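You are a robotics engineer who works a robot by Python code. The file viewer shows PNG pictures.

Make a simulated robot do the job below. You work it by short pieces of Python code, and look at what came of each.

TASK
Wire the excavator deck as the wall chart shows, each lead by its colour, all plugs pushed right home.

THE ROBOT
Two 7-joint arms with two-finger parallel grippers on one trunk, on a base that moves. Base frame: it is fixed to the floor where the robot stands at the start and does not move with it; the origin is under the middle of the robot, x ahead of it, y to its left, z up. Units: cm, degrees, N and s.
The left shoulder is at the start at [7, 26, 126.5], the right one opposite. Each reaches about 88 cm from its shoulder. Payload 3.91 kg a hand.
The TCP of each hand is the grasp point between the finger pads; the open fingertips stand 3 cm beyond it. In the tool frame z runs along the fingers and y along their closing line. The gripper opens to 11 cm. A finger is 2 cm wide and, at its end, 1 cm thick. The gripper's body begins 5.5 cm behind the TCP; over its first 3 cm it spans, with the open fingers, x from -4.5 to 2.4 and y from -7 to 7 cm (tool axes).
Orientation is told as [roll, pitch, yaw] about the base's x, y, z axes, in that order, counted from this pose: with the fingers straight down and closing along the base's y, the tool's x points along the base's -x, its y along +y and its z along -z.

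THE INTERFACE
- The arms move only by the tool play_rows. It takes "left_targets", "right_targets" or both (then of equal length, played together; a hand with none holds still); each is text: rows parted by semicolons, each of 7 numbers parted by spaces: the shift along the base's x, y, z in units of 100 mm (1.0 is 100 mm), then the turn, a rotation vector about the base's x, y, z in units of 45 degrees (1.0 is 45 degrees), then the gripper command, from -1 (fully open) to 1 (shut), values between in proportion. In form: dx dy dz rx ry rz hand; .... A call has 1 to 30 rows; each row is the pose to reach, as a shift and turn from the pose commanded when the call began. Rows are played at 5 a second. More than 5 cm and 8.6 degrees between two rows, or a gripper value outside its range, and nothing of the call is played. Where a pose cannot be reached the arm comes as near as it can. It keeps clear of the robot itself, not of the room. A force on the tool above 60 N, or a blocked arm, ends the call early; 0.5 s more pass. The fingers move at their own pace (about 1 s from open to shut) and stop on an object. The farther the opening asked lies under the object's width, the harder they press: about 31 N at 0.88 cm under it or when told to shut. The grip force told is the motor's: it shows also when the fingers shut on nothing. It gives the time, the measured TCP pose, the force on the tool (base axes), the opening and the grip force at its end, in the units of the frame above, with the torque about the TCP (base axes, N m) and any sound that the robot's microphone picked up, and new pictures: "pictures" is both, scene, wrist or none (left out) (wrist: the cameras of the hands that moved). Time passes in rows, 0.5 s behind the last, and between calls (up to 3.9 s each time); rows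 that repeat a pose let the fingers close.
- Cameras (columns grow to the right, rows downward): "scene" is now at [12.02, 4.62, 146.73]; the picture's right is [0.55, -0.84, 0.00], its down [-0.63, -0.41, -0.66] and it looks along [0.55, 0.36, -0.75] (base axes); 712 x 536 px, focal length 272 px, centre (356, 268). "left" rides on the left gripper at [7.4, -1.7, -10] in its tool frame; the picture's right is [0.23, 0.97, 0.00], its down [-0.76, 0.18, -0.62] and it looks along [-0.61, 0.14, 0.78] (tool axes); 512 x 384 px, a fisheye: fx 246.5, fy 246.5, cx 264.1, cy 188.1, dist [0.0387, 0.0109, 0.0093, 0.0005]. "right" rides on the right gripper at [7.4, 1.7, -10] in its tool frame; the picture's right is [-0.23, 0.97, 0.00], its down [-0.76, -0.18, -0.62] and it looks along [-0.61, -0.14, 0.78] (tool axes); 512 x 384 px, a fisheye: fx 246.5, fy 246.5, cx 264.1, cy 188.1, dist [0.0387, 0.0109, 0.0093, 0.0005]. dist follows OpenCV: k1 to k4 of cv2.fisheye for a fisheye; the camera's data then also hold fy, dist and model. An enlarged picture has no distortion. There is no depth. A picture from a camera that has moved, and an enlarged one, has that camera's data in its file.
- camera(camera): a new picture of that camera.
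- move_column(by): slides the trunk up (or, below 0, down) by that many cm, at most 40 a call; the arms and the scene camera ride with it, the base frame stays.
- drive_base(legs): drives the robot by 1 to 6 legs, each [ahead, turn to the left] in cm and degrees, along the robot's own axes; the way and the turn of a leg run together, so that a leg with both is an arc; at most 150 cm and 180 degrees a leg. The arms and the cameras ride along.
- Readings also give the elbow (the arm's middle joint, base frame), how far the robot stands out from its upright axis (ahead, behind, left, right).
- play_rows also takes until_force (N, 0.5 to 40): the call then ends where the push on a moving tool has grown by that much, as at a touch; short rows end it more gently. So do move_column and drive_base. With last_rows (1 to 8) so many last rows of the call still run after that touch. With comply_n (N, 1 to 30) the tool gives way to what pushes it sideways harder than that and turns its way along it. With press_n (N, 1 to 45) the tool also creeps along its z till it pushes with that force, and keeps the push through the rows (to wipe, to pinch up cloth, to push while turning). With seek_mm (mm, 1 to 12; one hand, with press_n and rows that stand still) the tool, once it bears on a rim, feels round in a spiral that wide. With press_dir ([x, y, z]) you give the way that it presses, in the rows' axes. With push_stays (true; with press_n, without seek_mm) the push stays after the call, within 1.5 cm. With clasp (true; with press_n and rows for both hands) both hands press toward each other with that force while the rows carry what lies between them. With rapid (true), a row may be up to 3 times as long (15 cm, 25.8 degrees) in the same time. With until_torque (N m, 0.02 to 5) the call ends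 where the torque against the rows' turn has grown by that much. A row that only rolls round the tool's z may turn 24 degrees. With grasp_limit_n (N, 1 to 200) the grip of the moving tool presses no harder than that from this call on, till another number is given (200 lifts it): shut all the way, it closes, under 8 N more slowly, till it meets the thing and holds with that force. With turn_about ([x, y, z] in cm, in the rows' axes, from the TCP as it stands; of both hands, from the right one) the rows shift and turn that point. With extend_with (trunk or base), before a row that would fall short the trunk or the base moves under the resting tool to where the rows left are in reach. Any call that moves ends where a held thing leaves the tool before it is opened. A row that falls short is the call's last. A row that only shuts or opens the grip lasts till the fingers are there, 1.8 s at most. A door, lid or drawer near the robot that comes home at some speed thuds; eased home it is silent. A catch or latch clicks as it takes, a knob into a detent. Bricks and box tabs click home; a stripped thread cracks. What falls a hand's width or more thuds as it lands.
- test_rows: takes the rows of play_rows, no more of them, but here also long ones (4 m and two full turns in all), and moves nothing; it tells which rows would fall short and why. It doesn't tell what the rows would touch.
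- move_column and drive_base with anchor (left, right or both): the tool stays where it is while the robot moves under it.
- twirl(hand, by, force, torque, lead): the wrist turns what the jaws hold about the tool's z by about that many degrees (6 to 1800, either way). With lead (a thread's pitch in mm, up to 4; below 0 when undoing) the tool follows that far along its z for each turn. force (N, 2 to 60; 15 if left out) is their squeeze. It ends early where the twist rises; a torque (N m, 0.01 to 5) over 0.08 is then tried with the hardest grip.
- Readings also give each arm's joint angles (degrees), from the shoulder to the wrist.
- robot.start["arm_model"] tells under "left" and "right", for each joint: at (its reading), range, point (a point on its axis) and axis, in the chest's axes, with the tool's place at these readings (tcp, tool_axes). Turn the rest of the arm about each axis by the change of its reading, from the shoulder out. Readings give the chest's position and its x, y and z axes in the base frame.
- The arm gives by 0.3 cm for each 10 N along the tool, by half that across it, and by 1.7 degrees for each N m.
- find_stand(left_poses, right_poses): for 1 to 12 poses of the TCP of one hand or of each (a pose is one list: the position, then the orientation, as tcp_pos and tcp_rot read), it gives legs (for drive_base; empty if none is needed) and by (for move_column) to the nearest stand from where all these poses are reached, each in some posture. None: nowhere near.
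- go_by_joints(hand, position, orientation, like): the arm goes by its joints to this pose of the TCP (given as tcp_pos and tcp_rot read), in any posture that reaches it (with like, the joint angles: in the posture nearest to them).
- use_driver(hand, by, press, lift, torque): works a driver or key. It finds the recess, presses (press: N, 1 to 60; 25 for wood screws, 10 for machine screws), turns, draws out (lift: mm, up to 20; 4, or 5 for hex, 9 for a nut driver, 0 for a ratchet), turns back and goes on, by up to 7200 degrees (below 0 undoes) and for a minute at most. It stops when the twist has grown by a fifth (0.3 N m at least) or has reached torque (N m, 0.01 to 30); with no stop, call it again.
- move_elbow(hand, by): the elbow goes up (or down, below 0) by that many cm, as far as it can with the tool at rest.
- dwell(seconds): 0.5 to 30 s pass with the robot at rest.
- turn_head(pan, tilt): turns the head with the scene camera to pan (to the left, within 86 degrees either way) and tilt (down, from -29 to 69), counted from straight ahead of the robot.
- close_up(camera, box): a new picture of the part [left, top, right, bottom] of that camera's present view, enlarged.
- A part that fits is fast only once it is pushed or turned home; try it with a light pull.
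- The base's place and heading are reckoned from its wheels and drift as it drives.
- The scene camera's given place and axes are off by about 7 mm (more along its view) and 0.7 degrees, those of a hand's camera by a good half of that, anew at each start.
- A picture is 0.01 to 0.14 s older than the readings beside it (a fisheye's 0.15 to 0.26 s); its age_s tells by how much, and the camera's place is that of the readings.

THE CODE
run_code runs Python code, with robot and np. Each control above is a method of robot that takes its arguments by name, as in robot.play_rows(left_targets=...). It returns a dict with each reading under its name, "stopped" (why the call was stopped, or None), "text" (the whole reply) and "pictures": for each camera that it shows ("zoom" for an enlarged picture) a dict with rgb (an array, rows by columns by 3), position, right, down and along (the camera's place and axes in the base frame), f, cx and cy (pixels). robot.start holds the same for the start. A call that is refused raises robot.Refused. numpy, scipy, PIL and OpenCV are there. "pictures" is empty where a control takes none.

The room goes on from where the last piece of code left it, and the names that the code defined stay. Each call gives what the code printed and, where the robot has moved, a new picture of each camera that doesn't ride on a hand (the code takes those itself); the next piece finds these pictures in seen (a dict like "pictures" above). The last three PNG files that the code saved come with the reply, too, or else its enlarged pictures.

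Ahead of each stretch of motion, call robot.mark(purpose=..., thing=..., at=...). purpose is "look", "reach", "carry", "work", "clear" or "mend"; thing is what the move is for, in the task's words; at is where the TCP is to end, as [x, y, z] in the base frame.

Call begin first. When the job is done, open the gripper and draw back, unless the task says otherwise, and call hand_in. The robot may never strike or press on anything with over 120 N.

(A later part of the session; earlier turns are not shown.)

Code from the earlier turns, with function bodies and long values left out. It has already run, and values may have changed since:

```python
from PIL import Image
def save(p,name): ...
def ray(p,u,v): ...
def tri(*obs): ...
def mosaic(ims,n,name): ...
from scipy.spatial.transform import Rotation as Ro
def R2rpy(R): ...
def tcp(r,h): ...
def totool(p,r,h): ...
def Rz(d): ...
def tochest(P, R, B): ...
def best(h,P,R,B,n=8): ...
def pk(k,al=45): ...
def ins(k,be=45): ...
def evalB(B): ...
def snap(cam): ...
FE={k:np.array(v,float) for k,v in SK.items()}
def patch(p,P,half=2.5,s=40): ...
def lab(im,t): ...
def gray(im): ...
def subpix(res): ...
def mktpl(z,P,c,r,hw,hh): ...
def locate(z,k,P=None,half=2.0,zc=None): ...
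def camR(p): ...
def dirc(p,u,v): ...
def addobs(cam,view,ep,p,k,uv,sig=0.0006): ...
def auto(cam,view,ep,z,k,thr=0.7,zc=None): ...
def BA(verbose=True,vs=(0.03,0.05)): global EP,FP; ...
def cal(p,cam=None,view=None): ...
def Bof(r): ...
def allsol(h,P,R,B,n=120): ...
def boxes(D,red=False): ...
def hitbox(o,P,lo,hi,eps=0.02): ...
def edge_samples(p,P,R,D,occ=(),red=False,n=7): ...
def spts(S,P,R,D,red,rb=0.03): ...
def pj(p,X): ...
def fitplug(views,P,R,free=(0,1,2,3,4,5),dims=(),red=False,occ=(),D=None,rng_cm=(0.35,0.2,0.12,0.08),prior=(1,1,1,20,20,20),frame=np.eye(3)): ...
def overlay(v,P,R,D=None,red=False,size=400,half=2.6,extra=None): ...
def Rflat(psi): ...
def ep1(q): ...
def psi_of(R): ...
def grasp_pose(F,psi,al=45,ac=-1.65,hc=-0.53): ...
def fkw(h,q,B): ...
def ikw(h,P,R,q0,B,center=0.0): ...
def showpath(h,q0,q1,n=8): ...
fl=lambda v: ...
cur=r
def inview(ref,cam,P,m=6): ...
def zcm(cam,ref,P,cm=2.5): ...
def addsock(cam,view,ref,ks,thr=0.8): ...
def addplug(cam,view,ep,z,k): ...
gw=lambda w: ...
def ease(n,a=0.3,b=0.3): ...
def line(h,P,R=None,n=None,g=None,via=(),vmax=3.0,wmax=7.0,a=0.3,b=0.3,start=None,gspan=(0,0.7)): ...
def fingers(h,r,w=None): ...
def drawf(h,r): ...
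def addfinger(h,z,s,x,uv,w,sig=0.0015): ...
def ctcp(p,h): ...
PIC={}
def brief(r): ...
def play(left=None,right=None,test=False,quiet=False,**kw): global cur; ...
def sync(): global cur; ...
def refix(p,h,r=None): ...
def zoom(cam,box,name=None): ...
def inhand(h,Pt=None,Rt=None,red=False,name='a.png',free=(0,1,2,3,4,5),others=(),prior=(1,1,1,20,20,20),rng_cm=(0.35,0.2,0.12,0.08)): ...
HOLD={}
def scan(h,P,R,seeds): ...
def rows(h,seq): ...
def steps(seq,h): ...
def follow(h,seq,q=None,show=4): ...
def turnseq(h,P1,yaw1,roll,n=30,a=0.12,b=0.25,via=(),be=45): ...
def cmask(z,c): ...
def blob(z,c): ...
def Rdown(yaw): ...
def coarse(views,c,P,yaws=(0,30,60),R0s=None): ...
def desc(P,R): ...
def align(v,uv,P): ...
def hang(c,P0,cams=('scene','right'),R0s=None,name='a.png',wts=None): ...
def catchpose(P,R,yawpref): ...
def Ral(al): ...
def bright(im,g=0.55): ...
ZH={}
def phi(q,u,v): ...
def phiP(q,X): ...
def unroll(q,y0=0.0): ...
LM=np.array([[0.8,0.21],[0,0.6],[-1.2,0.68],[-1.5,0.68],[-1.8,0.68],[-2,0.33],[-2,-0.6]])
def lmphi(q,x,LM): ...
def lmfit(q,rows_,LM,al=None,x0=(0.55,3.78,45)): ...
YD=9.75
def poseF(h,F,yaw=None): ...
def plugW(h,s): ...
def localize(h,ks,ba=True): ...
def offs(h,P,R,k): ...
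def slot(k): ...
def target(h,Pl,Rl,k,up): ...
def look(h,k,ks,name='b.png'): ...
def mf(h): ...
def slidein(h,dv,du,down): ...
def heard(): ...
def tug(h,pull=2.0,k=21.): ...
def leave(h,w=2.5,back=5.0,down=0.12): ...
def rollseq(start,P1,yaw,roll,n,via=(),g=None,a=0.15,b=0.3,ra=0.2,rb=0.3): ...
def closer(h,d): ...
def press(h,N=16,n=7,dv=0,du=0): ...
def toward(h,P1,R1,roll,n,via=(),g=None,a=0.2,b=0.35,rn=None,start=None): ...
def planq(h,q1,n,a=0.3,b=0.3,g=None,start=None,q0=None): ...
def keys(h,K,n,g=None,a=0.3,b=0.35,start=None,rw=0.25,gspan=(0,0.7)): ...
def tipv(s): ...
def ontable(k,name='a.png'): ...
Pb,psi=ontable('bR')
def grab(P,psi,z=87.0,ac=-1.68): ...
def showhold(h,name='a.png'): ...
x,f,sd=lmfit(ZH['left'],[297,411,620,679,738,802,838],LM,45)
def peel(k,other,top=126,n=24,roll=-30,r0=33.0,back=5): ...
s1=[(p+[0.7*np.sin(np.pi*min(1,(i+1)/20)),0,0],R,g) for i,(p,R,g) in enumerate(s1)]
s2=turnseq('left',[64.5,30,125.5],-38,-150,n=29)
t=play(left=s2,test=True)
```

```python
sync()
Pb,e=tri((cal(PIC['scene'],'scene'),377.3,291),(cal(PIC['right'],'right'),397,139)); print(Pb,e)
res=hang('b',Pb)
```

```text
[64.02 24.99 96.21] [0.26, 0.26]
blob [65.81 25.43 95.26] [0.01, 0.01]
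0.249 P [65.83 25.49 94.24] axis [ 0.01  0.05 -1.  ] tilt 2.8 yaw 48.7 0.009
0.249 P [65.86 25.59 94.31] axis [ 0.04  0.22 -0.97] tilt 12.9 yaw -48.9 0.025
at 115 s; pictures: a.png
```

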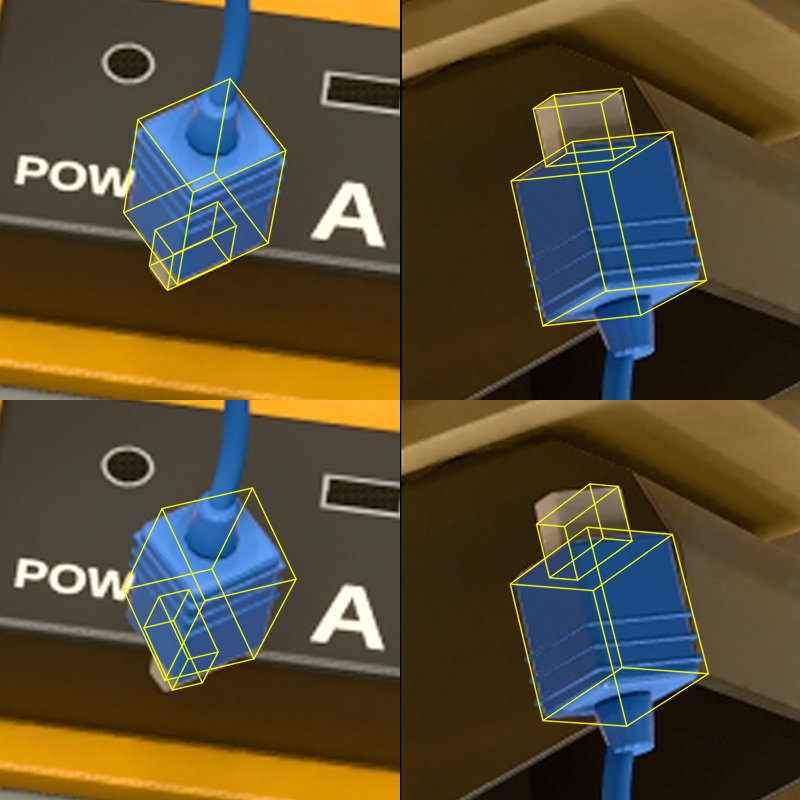

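```python
FT=np.array([0.8,0,3.6])
def catchpose(P,R,yawpref,al=47):
    y=np.degrees(np.arctan2(-R[1,2],-R[0,2]))
    if abs((y-yawpref+180)%360-180)>90: R=R@Ro.from_euler('x',180,degrees=True).as_matrix()
    Rt=R@Ral(al).T; return P-Rt@FT,Rt,R
Ph,Rh=res[0]; Pc,Rc,Rh=catchpose(Ph,Rh,50); print(Pc,R2rpy(Rc))
pre=Pc-3.0*Rc[:,2]
s=line('right',pre,Rc,g=gw(3.6),via=[Pc-7*Rc[:,2]+[1.2,-4,-0.5]],vmax=3.2); print(steps(s,'right')); follow('right',s)
t=play(right=s,test=True)
def refine_hang(c,Ph,Rh):
    vs=[cal(zcm(k,PIC[k],Ph+[0,0,1],3.5)) for k in('scene','right')]
    z=vs[1]; o,d=ray(z,*blob(z,c)); C=Ph-Rh[:,0]; P=o+d*((C-o)@d)+Rh[:,0]
    P1,R1,_,y,e=fitplug([z],P,Rh,free=(0,1,2),red=c=='r',rng_cm=(0.3,0.2,0.1,0.08),occ=fingers('right',cur)); print('hand cam only',P1,e)
    P2,R2_,_,y,e=fitplug([z],P1,Rh,red=c=='r',rng_cm=(0.12,0.08),occ=fingers('right',cur),prior=(1,1,1,4,4,4)); print('with turn',desc(P2,R2_),e)
    P3,R3_,_,y,e=fitplug(vs,P1,Rh,free=(0,1,2),red=c=='r',rng_cm=(0.3,0.2,0.1),occ=fingers('right',cur)); print('both',P3,e)
    mosaic([overlay(v,P1,Rh,red=c=='r',size=500,extra=drawf('right',cur)) for v in vs],2,'a.png'); return P1,P3
if 'every row is in reach' in t['text']:
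    robot.mark(purpose='reach',thing='blue lead, second plug',at=fl(Pc))
    play(right=s); P1,P3=refine_hang('b',Ph,Rh)
```

```text
[64.57 23.94 97.33] [  1.99 -45.39  47.35]
(14, np.float64(3.2915304547996067), np.float64(1.612088838202517))
3 [ 67.  -1. 103.] [ 54.  63. -53. 126. -55. -13.  88.] 0.0
7 [ 63.  11. 103.] [ 64.  41. -62. 134. -71. -36. 120.] 0.0
11 [ 63.  21. 100.] [ 66.  22. -71. 123. -76. -50. 132.] 0.0
every row is in reach
left [ 64.39  30.11 125.61] [ -0.2 -45.1 -38.1] F [-0.3, -0.2, 0.2] w 1.29 g 30.7 q [116.  32. -87. 118. -60.  -3. 135.]
right [63.02 22.26 99.44] [  2.1 -45.3  47.6] F [0.4, 0.2, 0.4] w 3.62 g 0.1 q [ 70.  21. -78. 120. -69. -50. 132.]
t 118.2 stopped None chest [13.52, 14.14, 126.58] []
hand cam only [66.05 25.6  94.  ] 0.010611789873445184
with turn P [66.   25.57 94.02] axis [ 0.01  0.05 -1.  ] tilt 3.2 yaw 50.9 0.005959179964008166
both [66.13 25.66 93.95] 0.016586414503353963
at 118 s; pictures: scene, a.png
```

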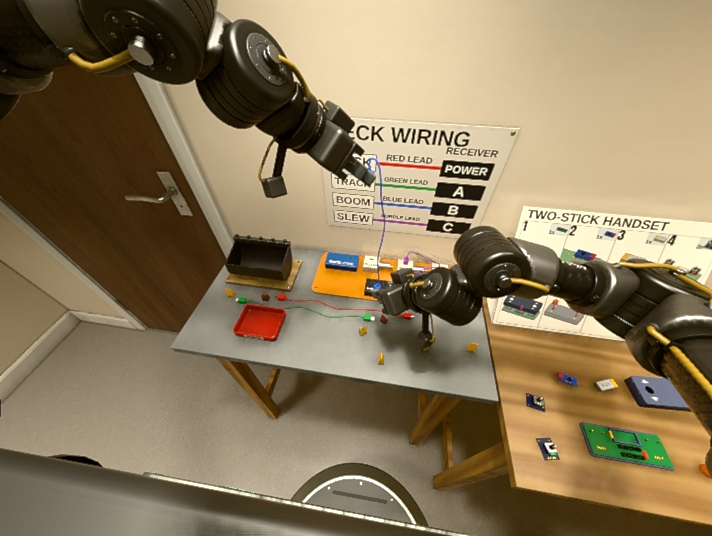

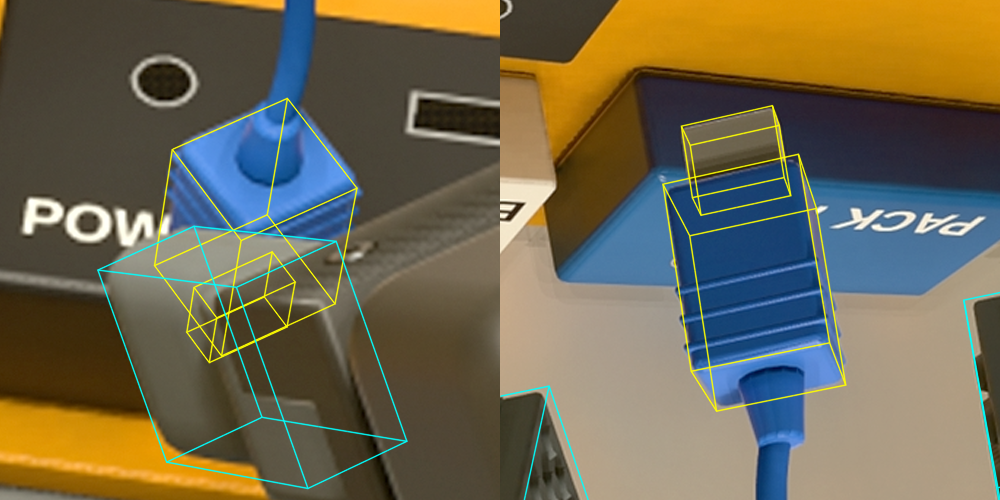

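```python
def catch(P1,Rh,yawadd=0):
    v=PIC['right']['position']-P1; P1=P1+0.15*v/np.linalg.norm(v)
    Pc,Rc,_=catchpose(P1,Rz(yawadd)@Rh,50)
    s=line('right',Pc,Rc,n=5,g=gw(2.4),gspan=(0.5,1)); s+=[(Pc,Rc,gw(2.4)),(Pc,Rc,1.0),(Pc,Rc,1.0)]
    play(right=s); showhold('right')
catch(np.array([66.02,25.58,94.01]),Rh,1.5)
```

```text
left [ 64.39  30.11 125.6 ] [ -0.2 -45.1 -38. ] F [-0.3, -0.3, -0.5] w 1.29 g 31.2 q [116.  32. -87. 118. -60.  -3. 135.]
right [64.68 23.95 97.11] [  2.4 -45.5  48.5] F [0.3, 0.3, 0.1] w 1.28 g 30.9 q [ 65.  21. -77. 114. -59. -49. 117.]
t 120.5 stopped None chest [13.53, 14.13, 126.58] []
at 121 s; pictures: scene, a.png
```

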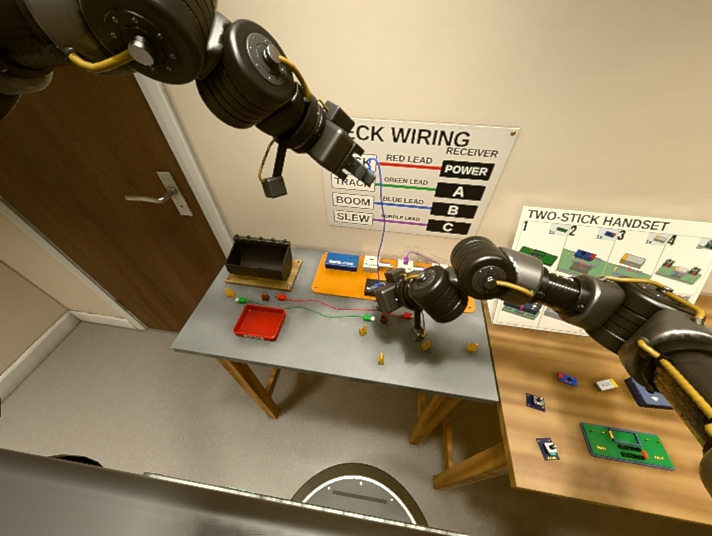

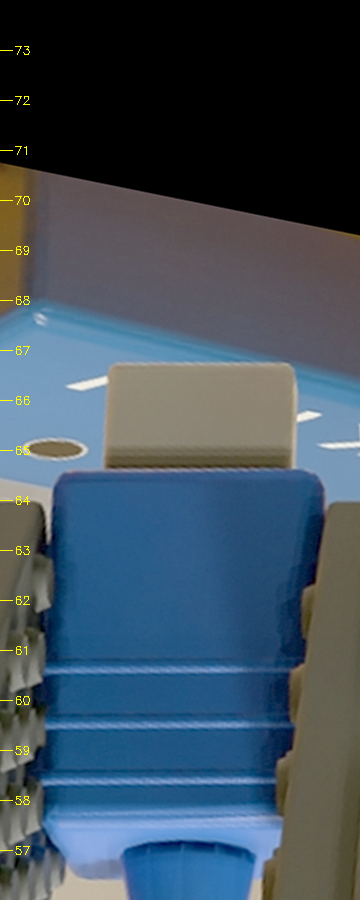

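```python
def sethold(h,rws,al=None,yrow=None):
    x,f,sd=lmfit(ZH[h],rws,LM,al); print(x,f); HOLD[h]=(np.array([x[0],0,x[1]]),Ral(x[2])); closer(h,0.1)
sethold('right',[363,470,670,725,781,843,879])
PL1,RL1=poseF('left',FE['BOOM']+[0,0,1.6]); PR1,RR1=poseF('right',[70.5,12.5,96],45)
sl=line('left',PL1,RL1,via=[[75,31,109],PL1+[-0.3,0.1,4]],n=23,a=0.25,b=0.4); sr=line('right',PR1,RR1,n=14,a=0.3,b=0.4)
print(steps(sl,'left'),steps(sr,'right')); follow('left',sl,show=6); q,_=follow('right',sr,show=7)
print([round(float(np.linalg.norm(plugW('left',a)-plugW('right',b))),1) for a,b in zip(sl,sr+[sr[-1]]*12)])
t=play(left=sl,right=sr,test=True)
PC,RC=poseF('right',FE['B']); s=line('right',PC,RC,start=sr[-1],n=12); follow('right',s,q);
```

```text
[ 0.63  3.57 46.9 ] [ 0.07 -0.16  0.42 -0.49  0.14  0.05 -0.03]
[0.68 0.   3.48]
(23, np.float64(2.483264296795833), np.float64(3.0790013825518527)) (14, np.float64(1.4999292239059323), np.float64(0.6547547177030562))
5 [ 69.  31. 119.] [110.  28. -92. 114. -59. -15. 138.] 0.0
11 [ 76.  31. 107.] [  97.   18. -100.   98.  -55.  -33.  143.] 0.0
17 [80. 31. 95.] [  85.    8. -106.   79.  -50.  -42.  147.] 0.0
6 [67. 17. 98.] [ 67.  31. -76. 119. -61. -45. 119.] 0.0
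13 [69. 11. 99.] [ 68.  39. -74. 121. -62. -41. 117.] 0.0
[28.5, 27.9, 27.1, 26.1, 24.9, 23.5, 22.4, 21.7, 21.2, 21.0, 20.9, 21.0, 21.1, 21.3, 21.5, 21.9, 22.2, 22.6, 22.9, 23.2, 23.4, 23.5, 23.6]
every row is in reach
3 [70. 14. 97.] [ 67.  32. -77. 115. -65. -50. 127.] 0.0
7 [72. 18. 92.] [ 65.  17. -80. 100. -72. -63. 146.] 0.0
11 [73. 21. 90.] [ 63.  10. -80.  88. -74. -68. 152.] 0.0
at 121 s; pictures: scene
```

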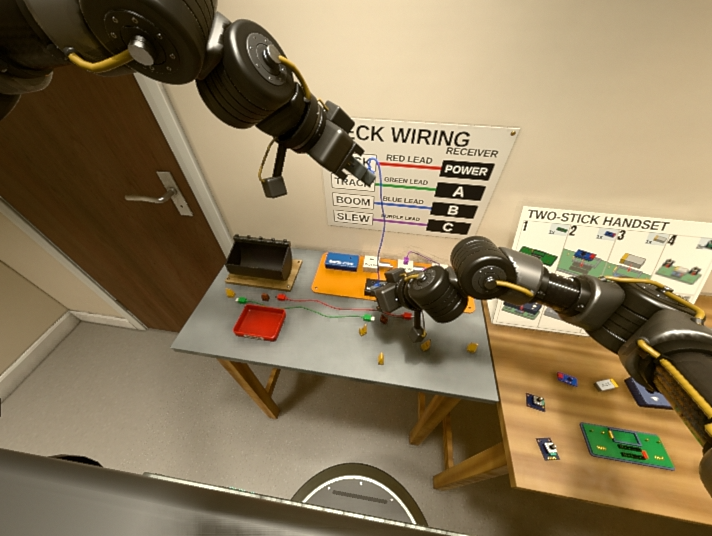

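```python
robot.mark(purpose='carry',thing='blue plug to the BOOM socket',at=fl(PL1))
play(left=sl,right=sr)
mosaic([PIC['left']['rgb'],PIC['right']['rgb']],2,'b.png')
def hover(h,k,ks,ko=None,name='c.png',red=False):
    P,R,v,_=localize(h,ks); o='left' if h=='right' else 'right'; vo=None
    if ko: _,_,vo,_=localize(o,ko)
    p=cal(PIC[h],h,v); q=totool(cal(PIC[h],h),cur,h); R=camR(p)@camR(q).T; P=p['position']-R@q['position']
    F,Rw=offs(h,P,R,k); C=F+[0,0,-0.6]
    ims=[overlay(cal(zcm(h,PIC[h],C,2.6),view=v),F+[0,0,0],Rw,size=600,half=2.8,extra=slot(k),red=red)]
    if ko: ims.append(overlay(cal(zcm(o,PIC[o],C,2.6),view=vo),F,Rw,size=600,half=2.8,extra=slot(k),red=red))
    mosaic(ims,len(ims),name); return Rz(-YD)@(F+0.8*Rw[:,0]-FE[k])
d=hover('left','BOOM',('PACK','BOOM','POWER','A'),('PACK','BOOM','POWER','A','B'))
```

```text
left [80.16 30.82 91.67] [  0.2 -44.8   9.8] F [1.1, 0.3, 0.0] w 1.29 g 30.9 q [  82.    5. -107.   74.  -50.  -44.  149.]
right [69.24 11.15 98.93] [ -0.6 -43.1  45.3] F [0.3, 0.0, 0.3] w 1.28 g 31.5 q [ 68.  39. -74. 120. -62. -41. 118.]
t 125.9 stopped None chest [13.41, 14.17, 126.48] []
L27 PACK 0.92 [80.98 37.69 87.03] | L27 BOOM 0.88 [82.63 31.34 87.04] | L27 POWER 0.43 [73.98 28.36 87.03] | 
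L27 view corr [ 0.01 -0.04  0.1   0.   -0.03  0.05] res mrad [np.float64(0.3), np.float64(0.2)]
R28 PACK 0.9 [81.02 37.64 87.02] | R28 BOOM 0.87 [82.6  31.3  87.04] | R28 POWER 0.7 [73.97 28.43 87.03] | R28 A 0.9 [74.57 24.88 87.03] | R28 B 0.94 [75.17 21.34 87.03] | 
R28 view corr [ 0.    0.01 -0.01 -0.    0.02 -0.01] res mrad [np.float64(0.1), np.float64(0.1), np.float64(0.0), np.float64(0.1)]
tip - socket (to wall, left, up) [-0.06 -0.06  0.82] rot err [0.16 0.17 0.17]
at 126 s; pictures: scene, b.png, c.png
```

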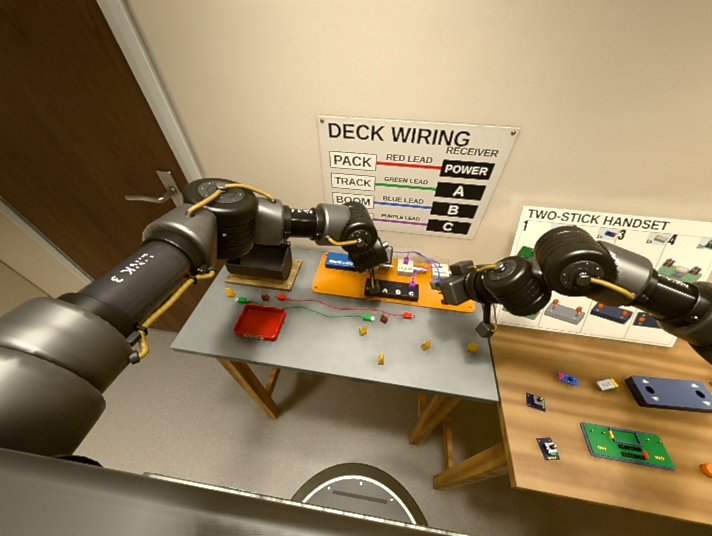

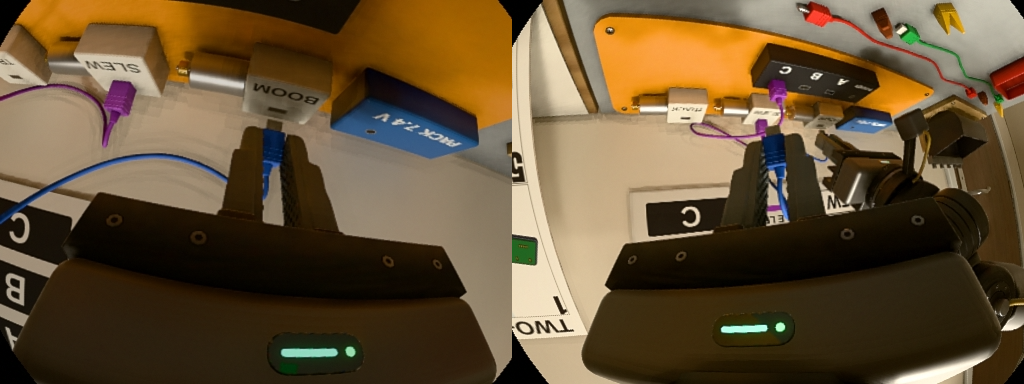

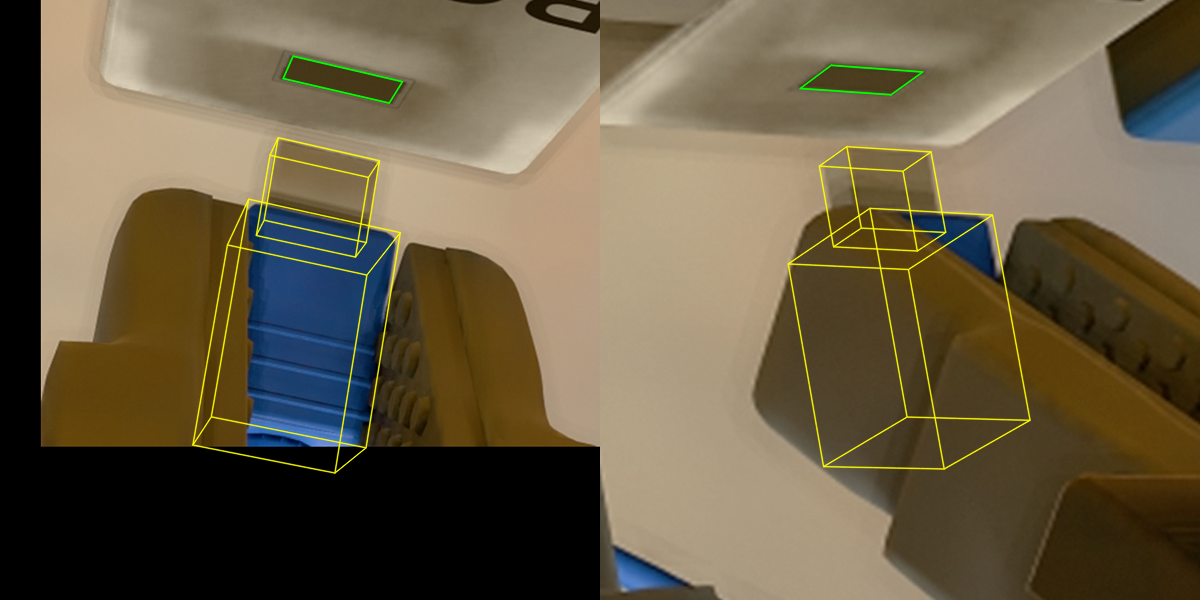

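```python
robot.mark(purpose='work',thing='push the blue plug into the BOOM socket',at=fl(tcp(cur,'left')[0]+[0,0,-1.65]))
slidein('left',0.07,0.04,1.1)
Pl,Rl=look('left','BOOM',('PACK',),'a.png')
```

```text
slide [ 0.15  0.12 -0.85] [-0.2, -0.4, -0.1] stopped in row 8 (left hand): the force on the tool changed by as much as was asked; the commanded pose now lies on the row's line, as far along as the tool got []
L29 PACK 0.92 [81.2  37.76 87.02] | 
L29 view corr [ 0.03 -0.06 -0.03  0.02  0.02 -0.01] res mrad [np.float64(0.0)]
tip - socket (to wall, left, up) [-0.02  0.05 -0.05] rot err [0.15 0.18 0.28]
at 128 s; pictures: scene, a.png
```

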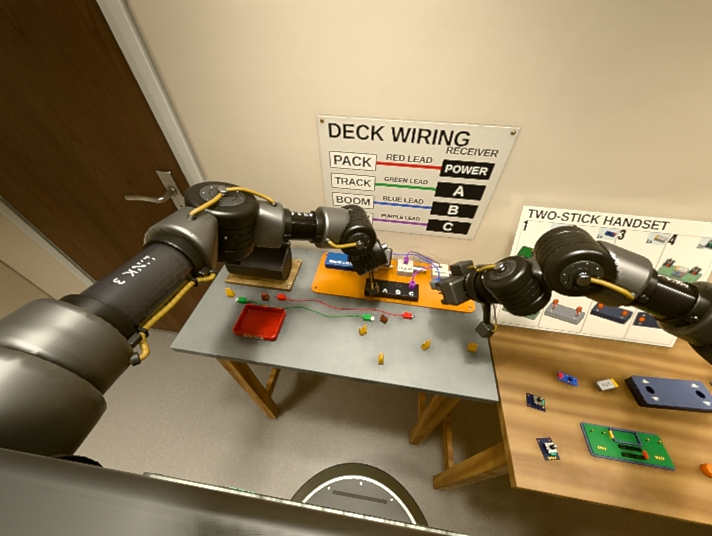

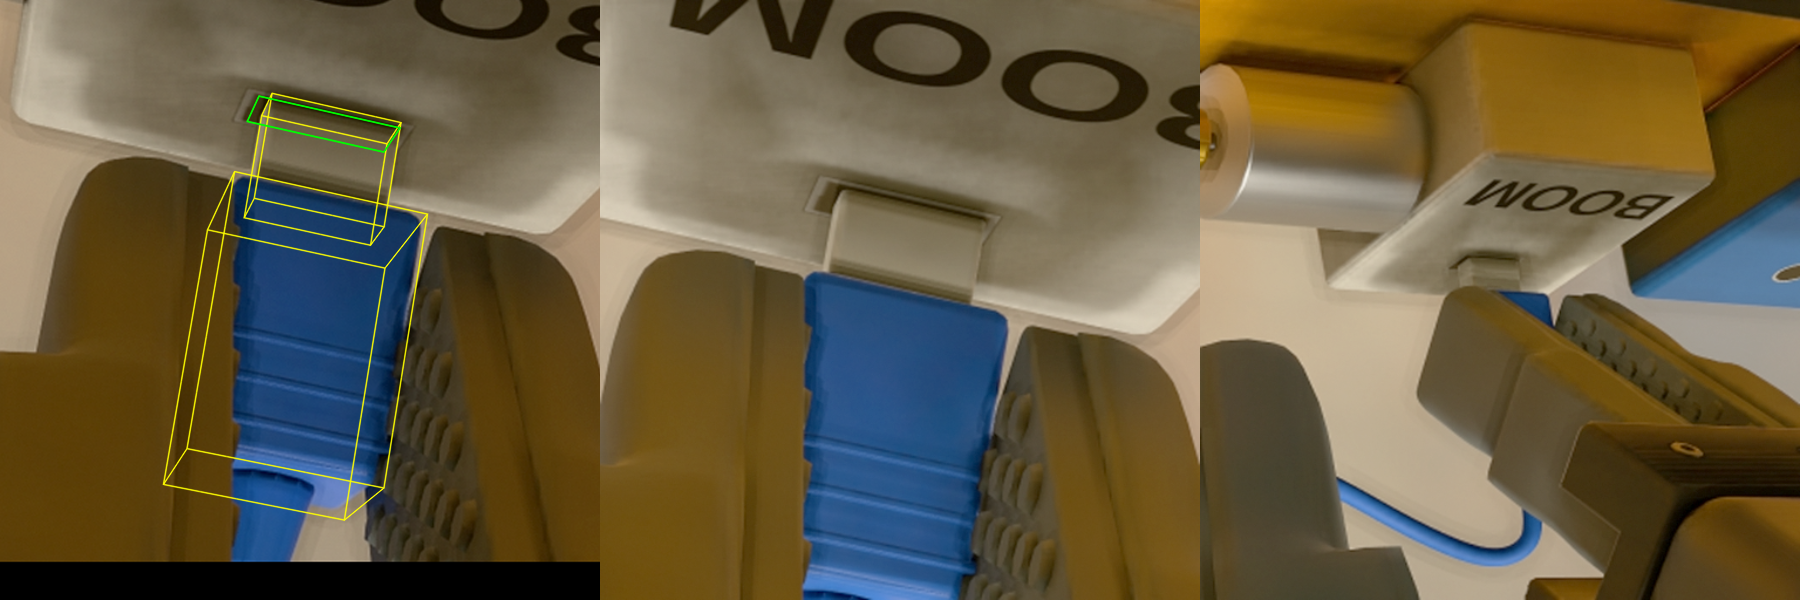

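```python
press('left',dv=0.04,du=-0.05,n=9)
Pl,Rl=look('left','BOOM',('PACK',),'a.png')
if heard()==['heard: snap']:
    tug('left',pull=2,k=19); Pl,Rl=look('left','BOOM',('PACK',),'b.png')
```

```text
press [-0.03 -0.01 -0.85] [-3.3, 0.8, 14.1] None ['heard: snap']
L30 PACK 0.93 [81.09 37.74 87.03] | 
L30 view corr [-0.   -0.03 -0.    0.01 -0.   -0.  ] res mrad [np.float64(0.0)]
tip - socket (to wall, left, up) [ 0.05  0.01 -0.82] rot err [ 0.07 -0.84  0.4 ]
tug 0.85 [-0.05 -0.04  0.08] [-4.4  -0.62 -0.69] None []
L31 PACK 0.94 [81.04 37.72 87.03] | 
L31 view corr [-0.02 -0.02  0.01  0.01 -0.01 -0.  ] res mrad [np.float64(0.0)]
tip - socket (to wall, left, up) [-0.07 -0.06 -0.78] rot err [0.01 0.39 0.11]
at 131 s; pictures: scene, a.png, b.png
```

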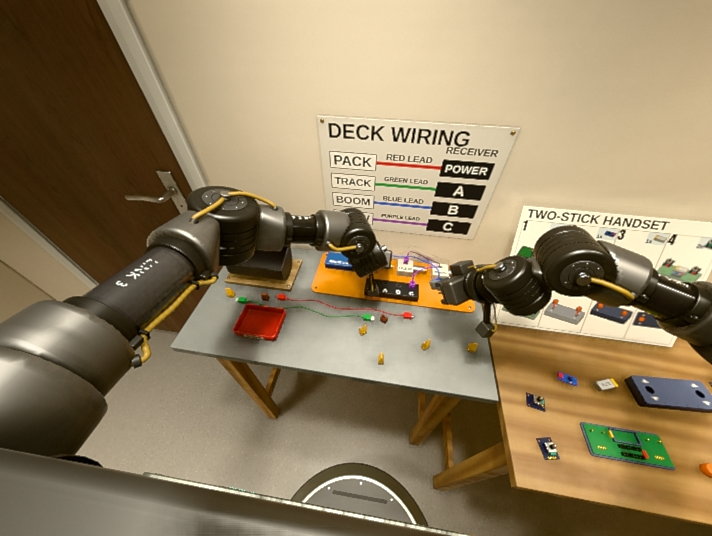

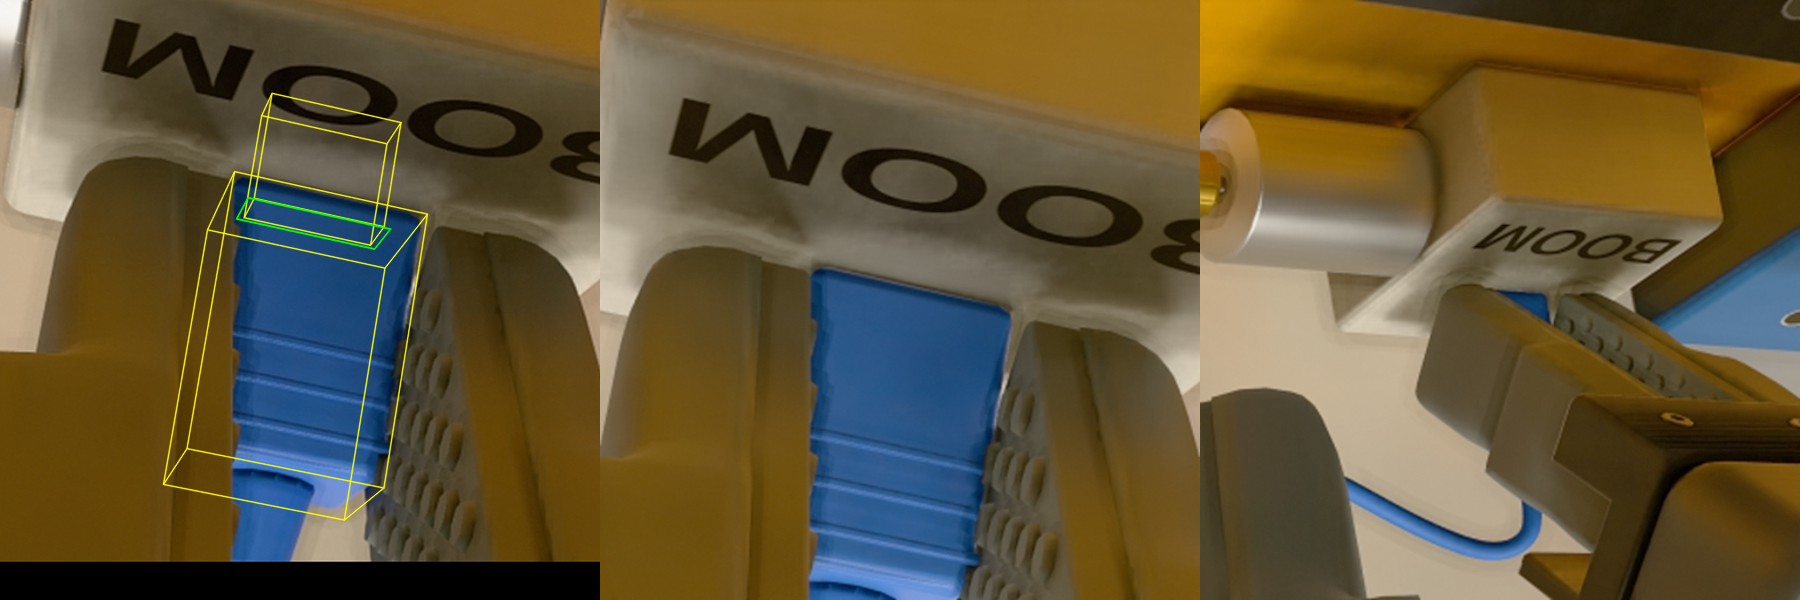

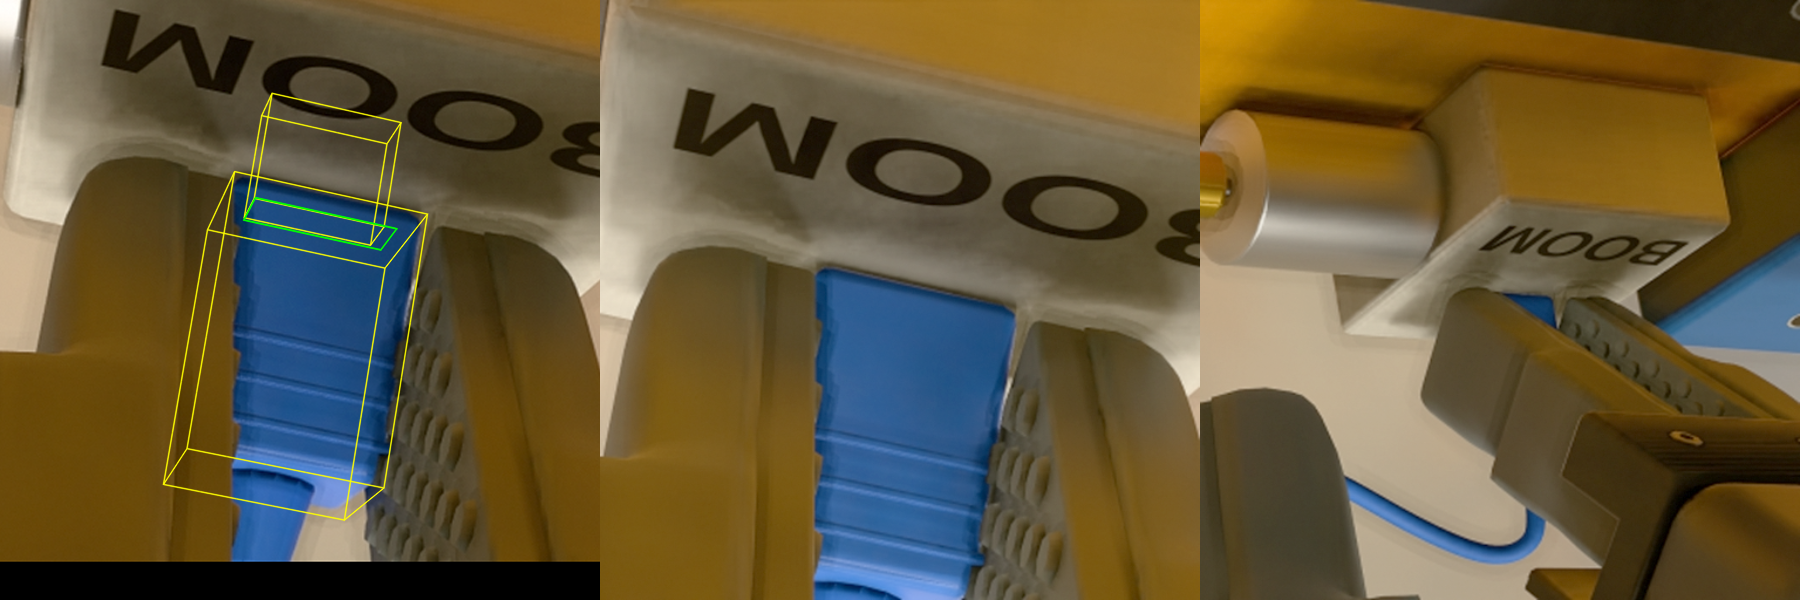

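```python
P,R=tcp(cur,'left'); play(left=[(P+[-0.04*s,0,0.18*s],R,1.0) for s in(0.5,1,1,1)],quiet=True); print(mf('left'),heard())
Pl,Rl=look('left','BOOM',('PACK',),'a.png')
sl=leave('left',down=0.15); sl=[(sl[0][0],sl[0][1],1.0)]+sl; sl+=rollseq(sl[-1],[66,42,104],-45,90,22,via=[[72,34,99.5]],a=0.02,g=gw(3.0))
def Dk(k,v,u,z): return FE[k]+Rz(YD)@np.array([v,u,z])
PR1,RR1=poseF('right',Dk('B',0,0,1.6))
P,R=tcp(cur,'right'); sr=[(P,R,1.0)]*11+keys('right',[poseF('right',Dk('B',-3.3,-2.5,5.5),25),poseF('right',Dk('B',-1.2,-0.15,3),12),(PR1,RR1)],19,a=0.3,b=0.45)
print(steps(sl,'left'),steps(sr,'right')); follow('left',sl,show=7); follow('right',sr,show=5)
print([round(np.linalg.norm(a[0]-b[0])) for a,b in zip(sl,sr)])
print([(Rz(-YD)@(plugW('right',s)-FE['B'])).round(1).tolist() for s in sr[11::2]])
t=play(left=sl,right=sr,test=True)
```

```text
[-2.71 -0.02 -2.59] []
L32 PACK 0.95 [81.04 37.73 87.03] | 
L32 view corr [-0.02 -0.02  0.01  0.01 -0.01 -0.  ] res mrad [np.float64(0.0)]
tip - socket (to wall, left, up) [-0.07 -0.05 -0.78] rot err [0.07 0.4  0.17]
(29, np.float64(1.749999999999994), np.float64(7.625977789123244)) (30, np.float64(1.1258740844419255), np.float64(3.721699002329445))
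6 [77. 30. 93.] [  82.    7. -102.   83.  -60.  -49.  157.] 0.0
13 [73. 33. 99.] [  92.   19. -108.  103.  -53.  -43.  126.] 0.0
20 [ 69.  38. 102.] [ 100.   35. -116.  115.  -33.  -31.   61.] 0.0
27 [ 66.  42. 104.] [ 104.   45. -119.  117.  -26.  -16.   18.] 0.0
4 [69. 11. 99.] [ 68.  39. -74. 120. -62. -41. 117.] 0.0
9 [69. 11. 99.] [ 68.  39. -74. 120. -62. -41. 117.] 0.0
14 [70. 13. 98.] [ 68.  35. -75. 119. -64. -46. 123.] 0.0
19 [71. 17. 96.] [ 69.  22. -80. 109. -75. -57. 147.] 0.0
24 [72. 21. 93.] [ 71.  10. -86.  94. -82. -61. 167.] 0.02
29 [73. 21. 92.] [ 70.   9. -87.  90. -77. -62. 163.] 0.0
[24, 24, 24, 24, 23, 22, 21, 21, 21, 21, 21, 22, 22, 22, 22, 21, 21, 21, 21, 21, 21, 22, 22, 23, 24, 24, 25, 25, 25]
[[-6.0, -7.9, 8.9], [-5.7, -7.3, 8.5], [-5.1, -6.1, 7.8], [-4.3, -4.4, 6.7], [-3.5, -2.8, 5.7], [-2.6, -1.3, 4.6], [-1.7, -0.4, 3.6], [-0.8, -0.1, 2.5], [-0.2, -0.0, 1.8], [0.0, 0.0, 1.6]]
every row is in reach
at 132 s; pictures: scene, a.png
```

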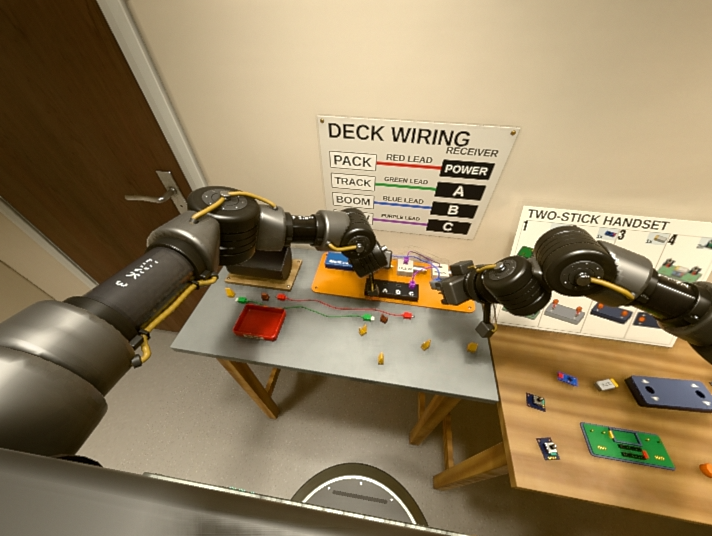

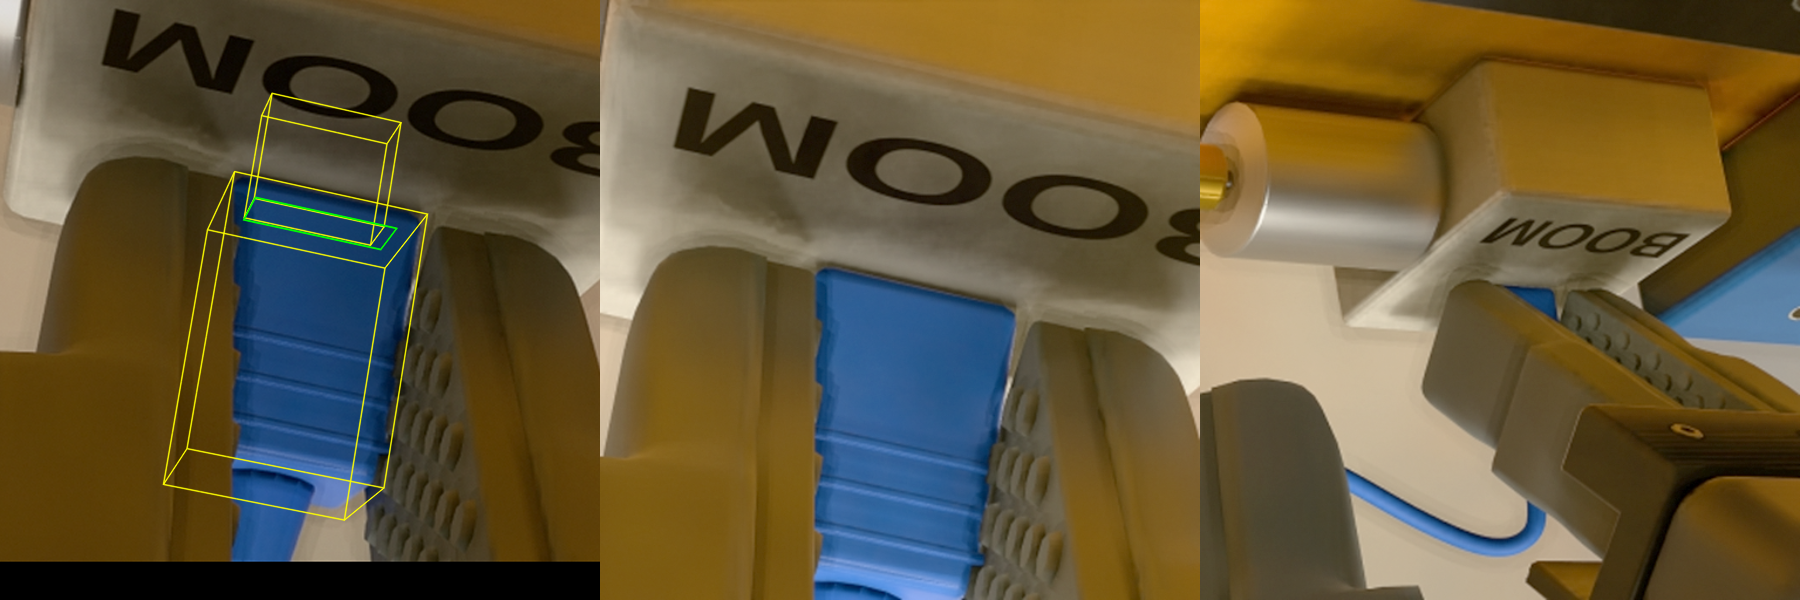

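```python
robot.mark(purpose='carry',thing='second blue plug to receiver socket B (left hand lets go of BOOM plug)',at=fl(PR1))
play(left=sl,right=sr)
zoom('scene',[320,200,520,350],'a.png'); mosaic([PIC['left']['rgb'],PIC['right']['rgb']],2,'b.png')
d=hover('right','B',('A','B','POWER','TRACK','PACK'),('POWER','A','B','PACK'))
```

```text
left [ 66.12  42.29 104.07] [  44.5    0.2 -125.4] F [1.0, -0.4, -0.6] w 3.0 g 0.1 q [ 101.   47. -114.  116.  -30.  -16.   16.]
right [73.4  21.02 91.7 ] [ -0.1 -42.9  10. ] F [0.3, 0.1, 0.6] w 1.28 g 30.9 q [ 73.   8. -91.  90. -76. -59. 166.]
t 138.8 stopped None chest [13.44, 14.12, 126.4] []
R33 A 0.91 [74.39 24.92 87.03] | R33 B 0.69 [74.99 21.41 87.03] | R33 POWER 0.93 [73.78 28.41 87.03] | R33 TRACK 0.94 [85.71 11.42 87.05] | R33 PACK 0.9 [80.71 37.46 87.03] | 
R33 view corr [-0.07  0.09 -0.02 -0.04  0.04  0.03] res mrad [np.float64(0.1), np.float64(0.1), np.float64(0.0), np.float64(0.2)]
L34 POWER 0.96 [73.86 28.69 87.03] | L34 A 0.95 [74.45 25.17 87.03] | L34 B 0.75 [75.03 21.64 87.03] | L34 PACK 0.96 [80.96 37.83 87.03] | 
L34 view corr [ 0.05  0.03  0.09 -0.03  0.14 -0.08] res mrad [np.float64(0.2), np.float64(0.4), np.float64(0.5)]
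tip - socket (to wall, left, up) [ 0.04 -0.1   0.95] rot err [-0.06  0.17  0.14]
at 139 s; pictures: scene, a.png, b.png, c.png
```

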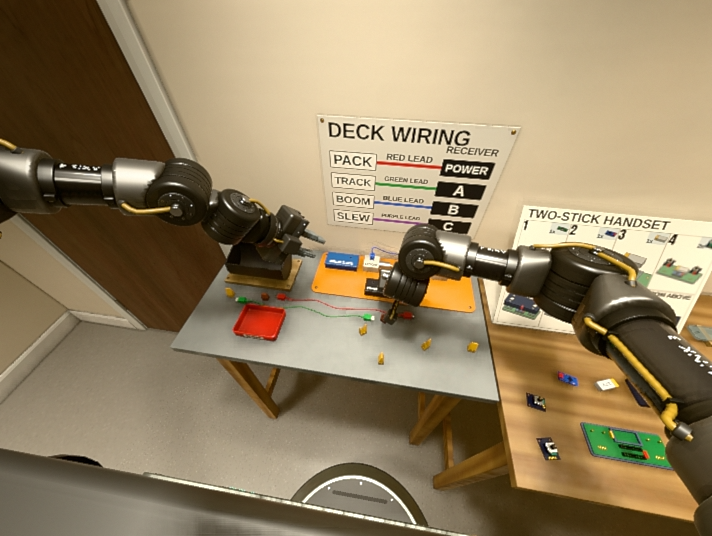

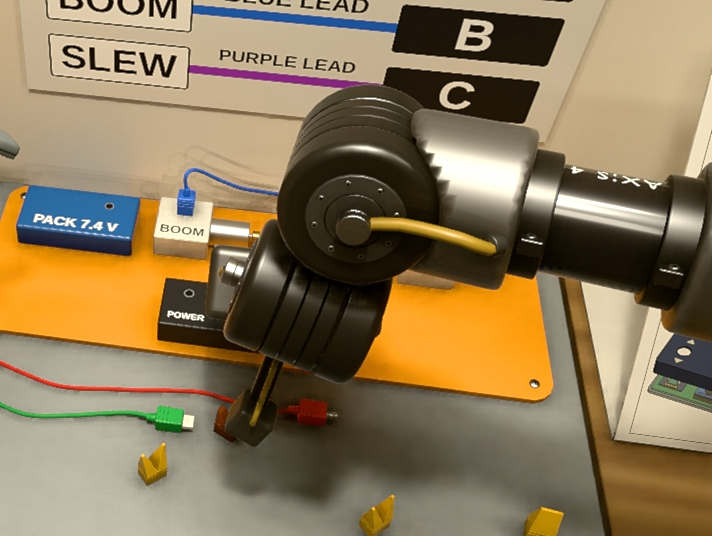

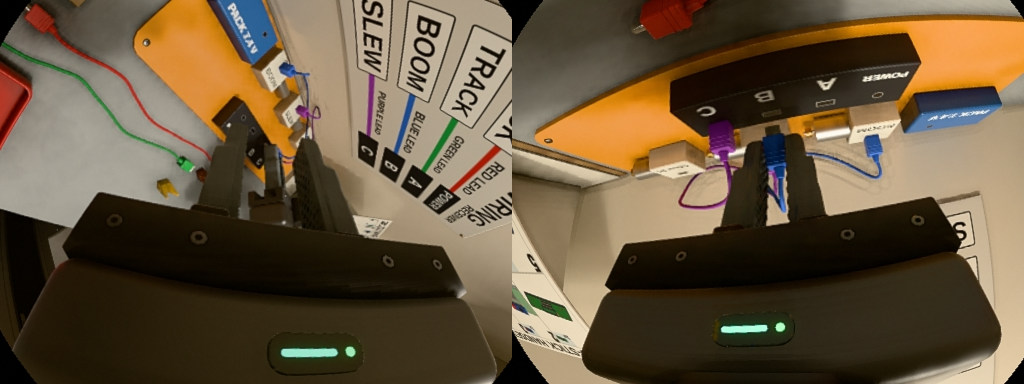

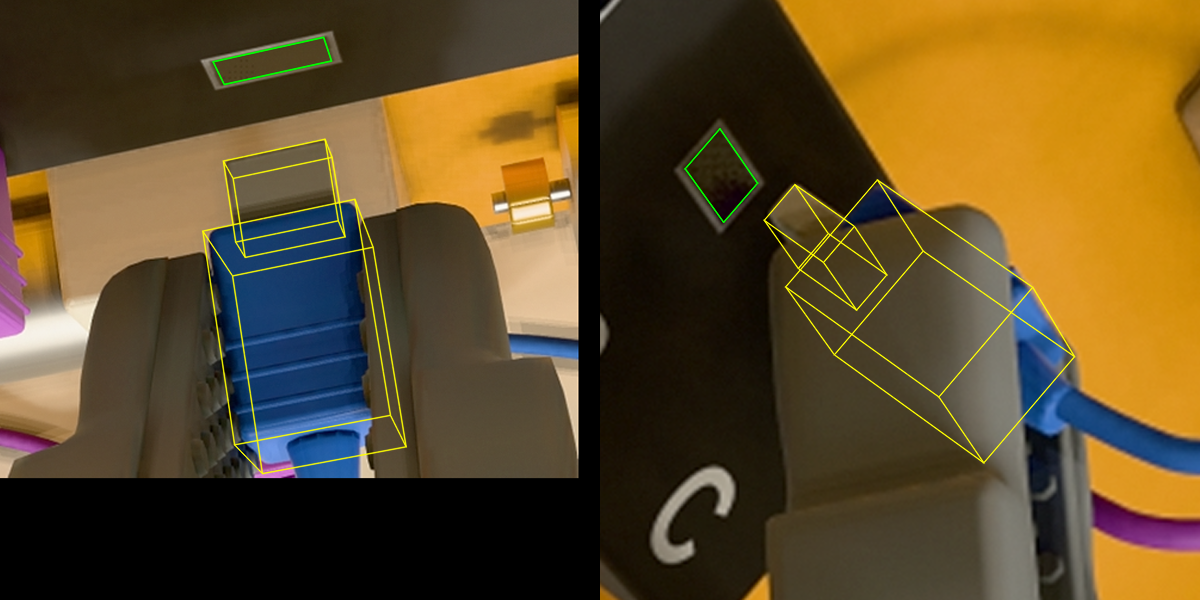

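```python
robot.mark(purpose='work',thing='push the blue plug into receiver socket B',at=fl(tcp(cur,'right')[0]+[0,0,-1.75]))
slidein('right',-0.06,0.05,1.2)
Pr,Rr=look('right','B',('A','POWER','TRACK','PACK'),'a.png')
```

```text
slide [-0.2   0.05 -0.81] [-0.8, 0.0, -0.4] stopped in row 8 (right hand): the force on the tool changed by as much as was asked; the commanded pose now lies on the row's line, as far along as the tool got []
R35 A 0.87 [74.59 24.95 87.02] | R35 POWER 0.93 [73.98 28.5  87.02] | R35 TRACK 0.94 [86.11 11.22 87.04] | R35 PACK 0.92 [81.11 37.79 87.02] | 
R35 view corr [-0.02 -0.01  0.05  0.03  0.01 -0.02] res mrad [np.float64(0.1), np.float64(0.2), np.float64(0.0), np.float64(0.1)]
tip - socket (to wall, left, up) [-0.1   0.02  0.04] rot err [-0.11  0.23  0.11]
at 141 s; pictures: scene, a.png
```

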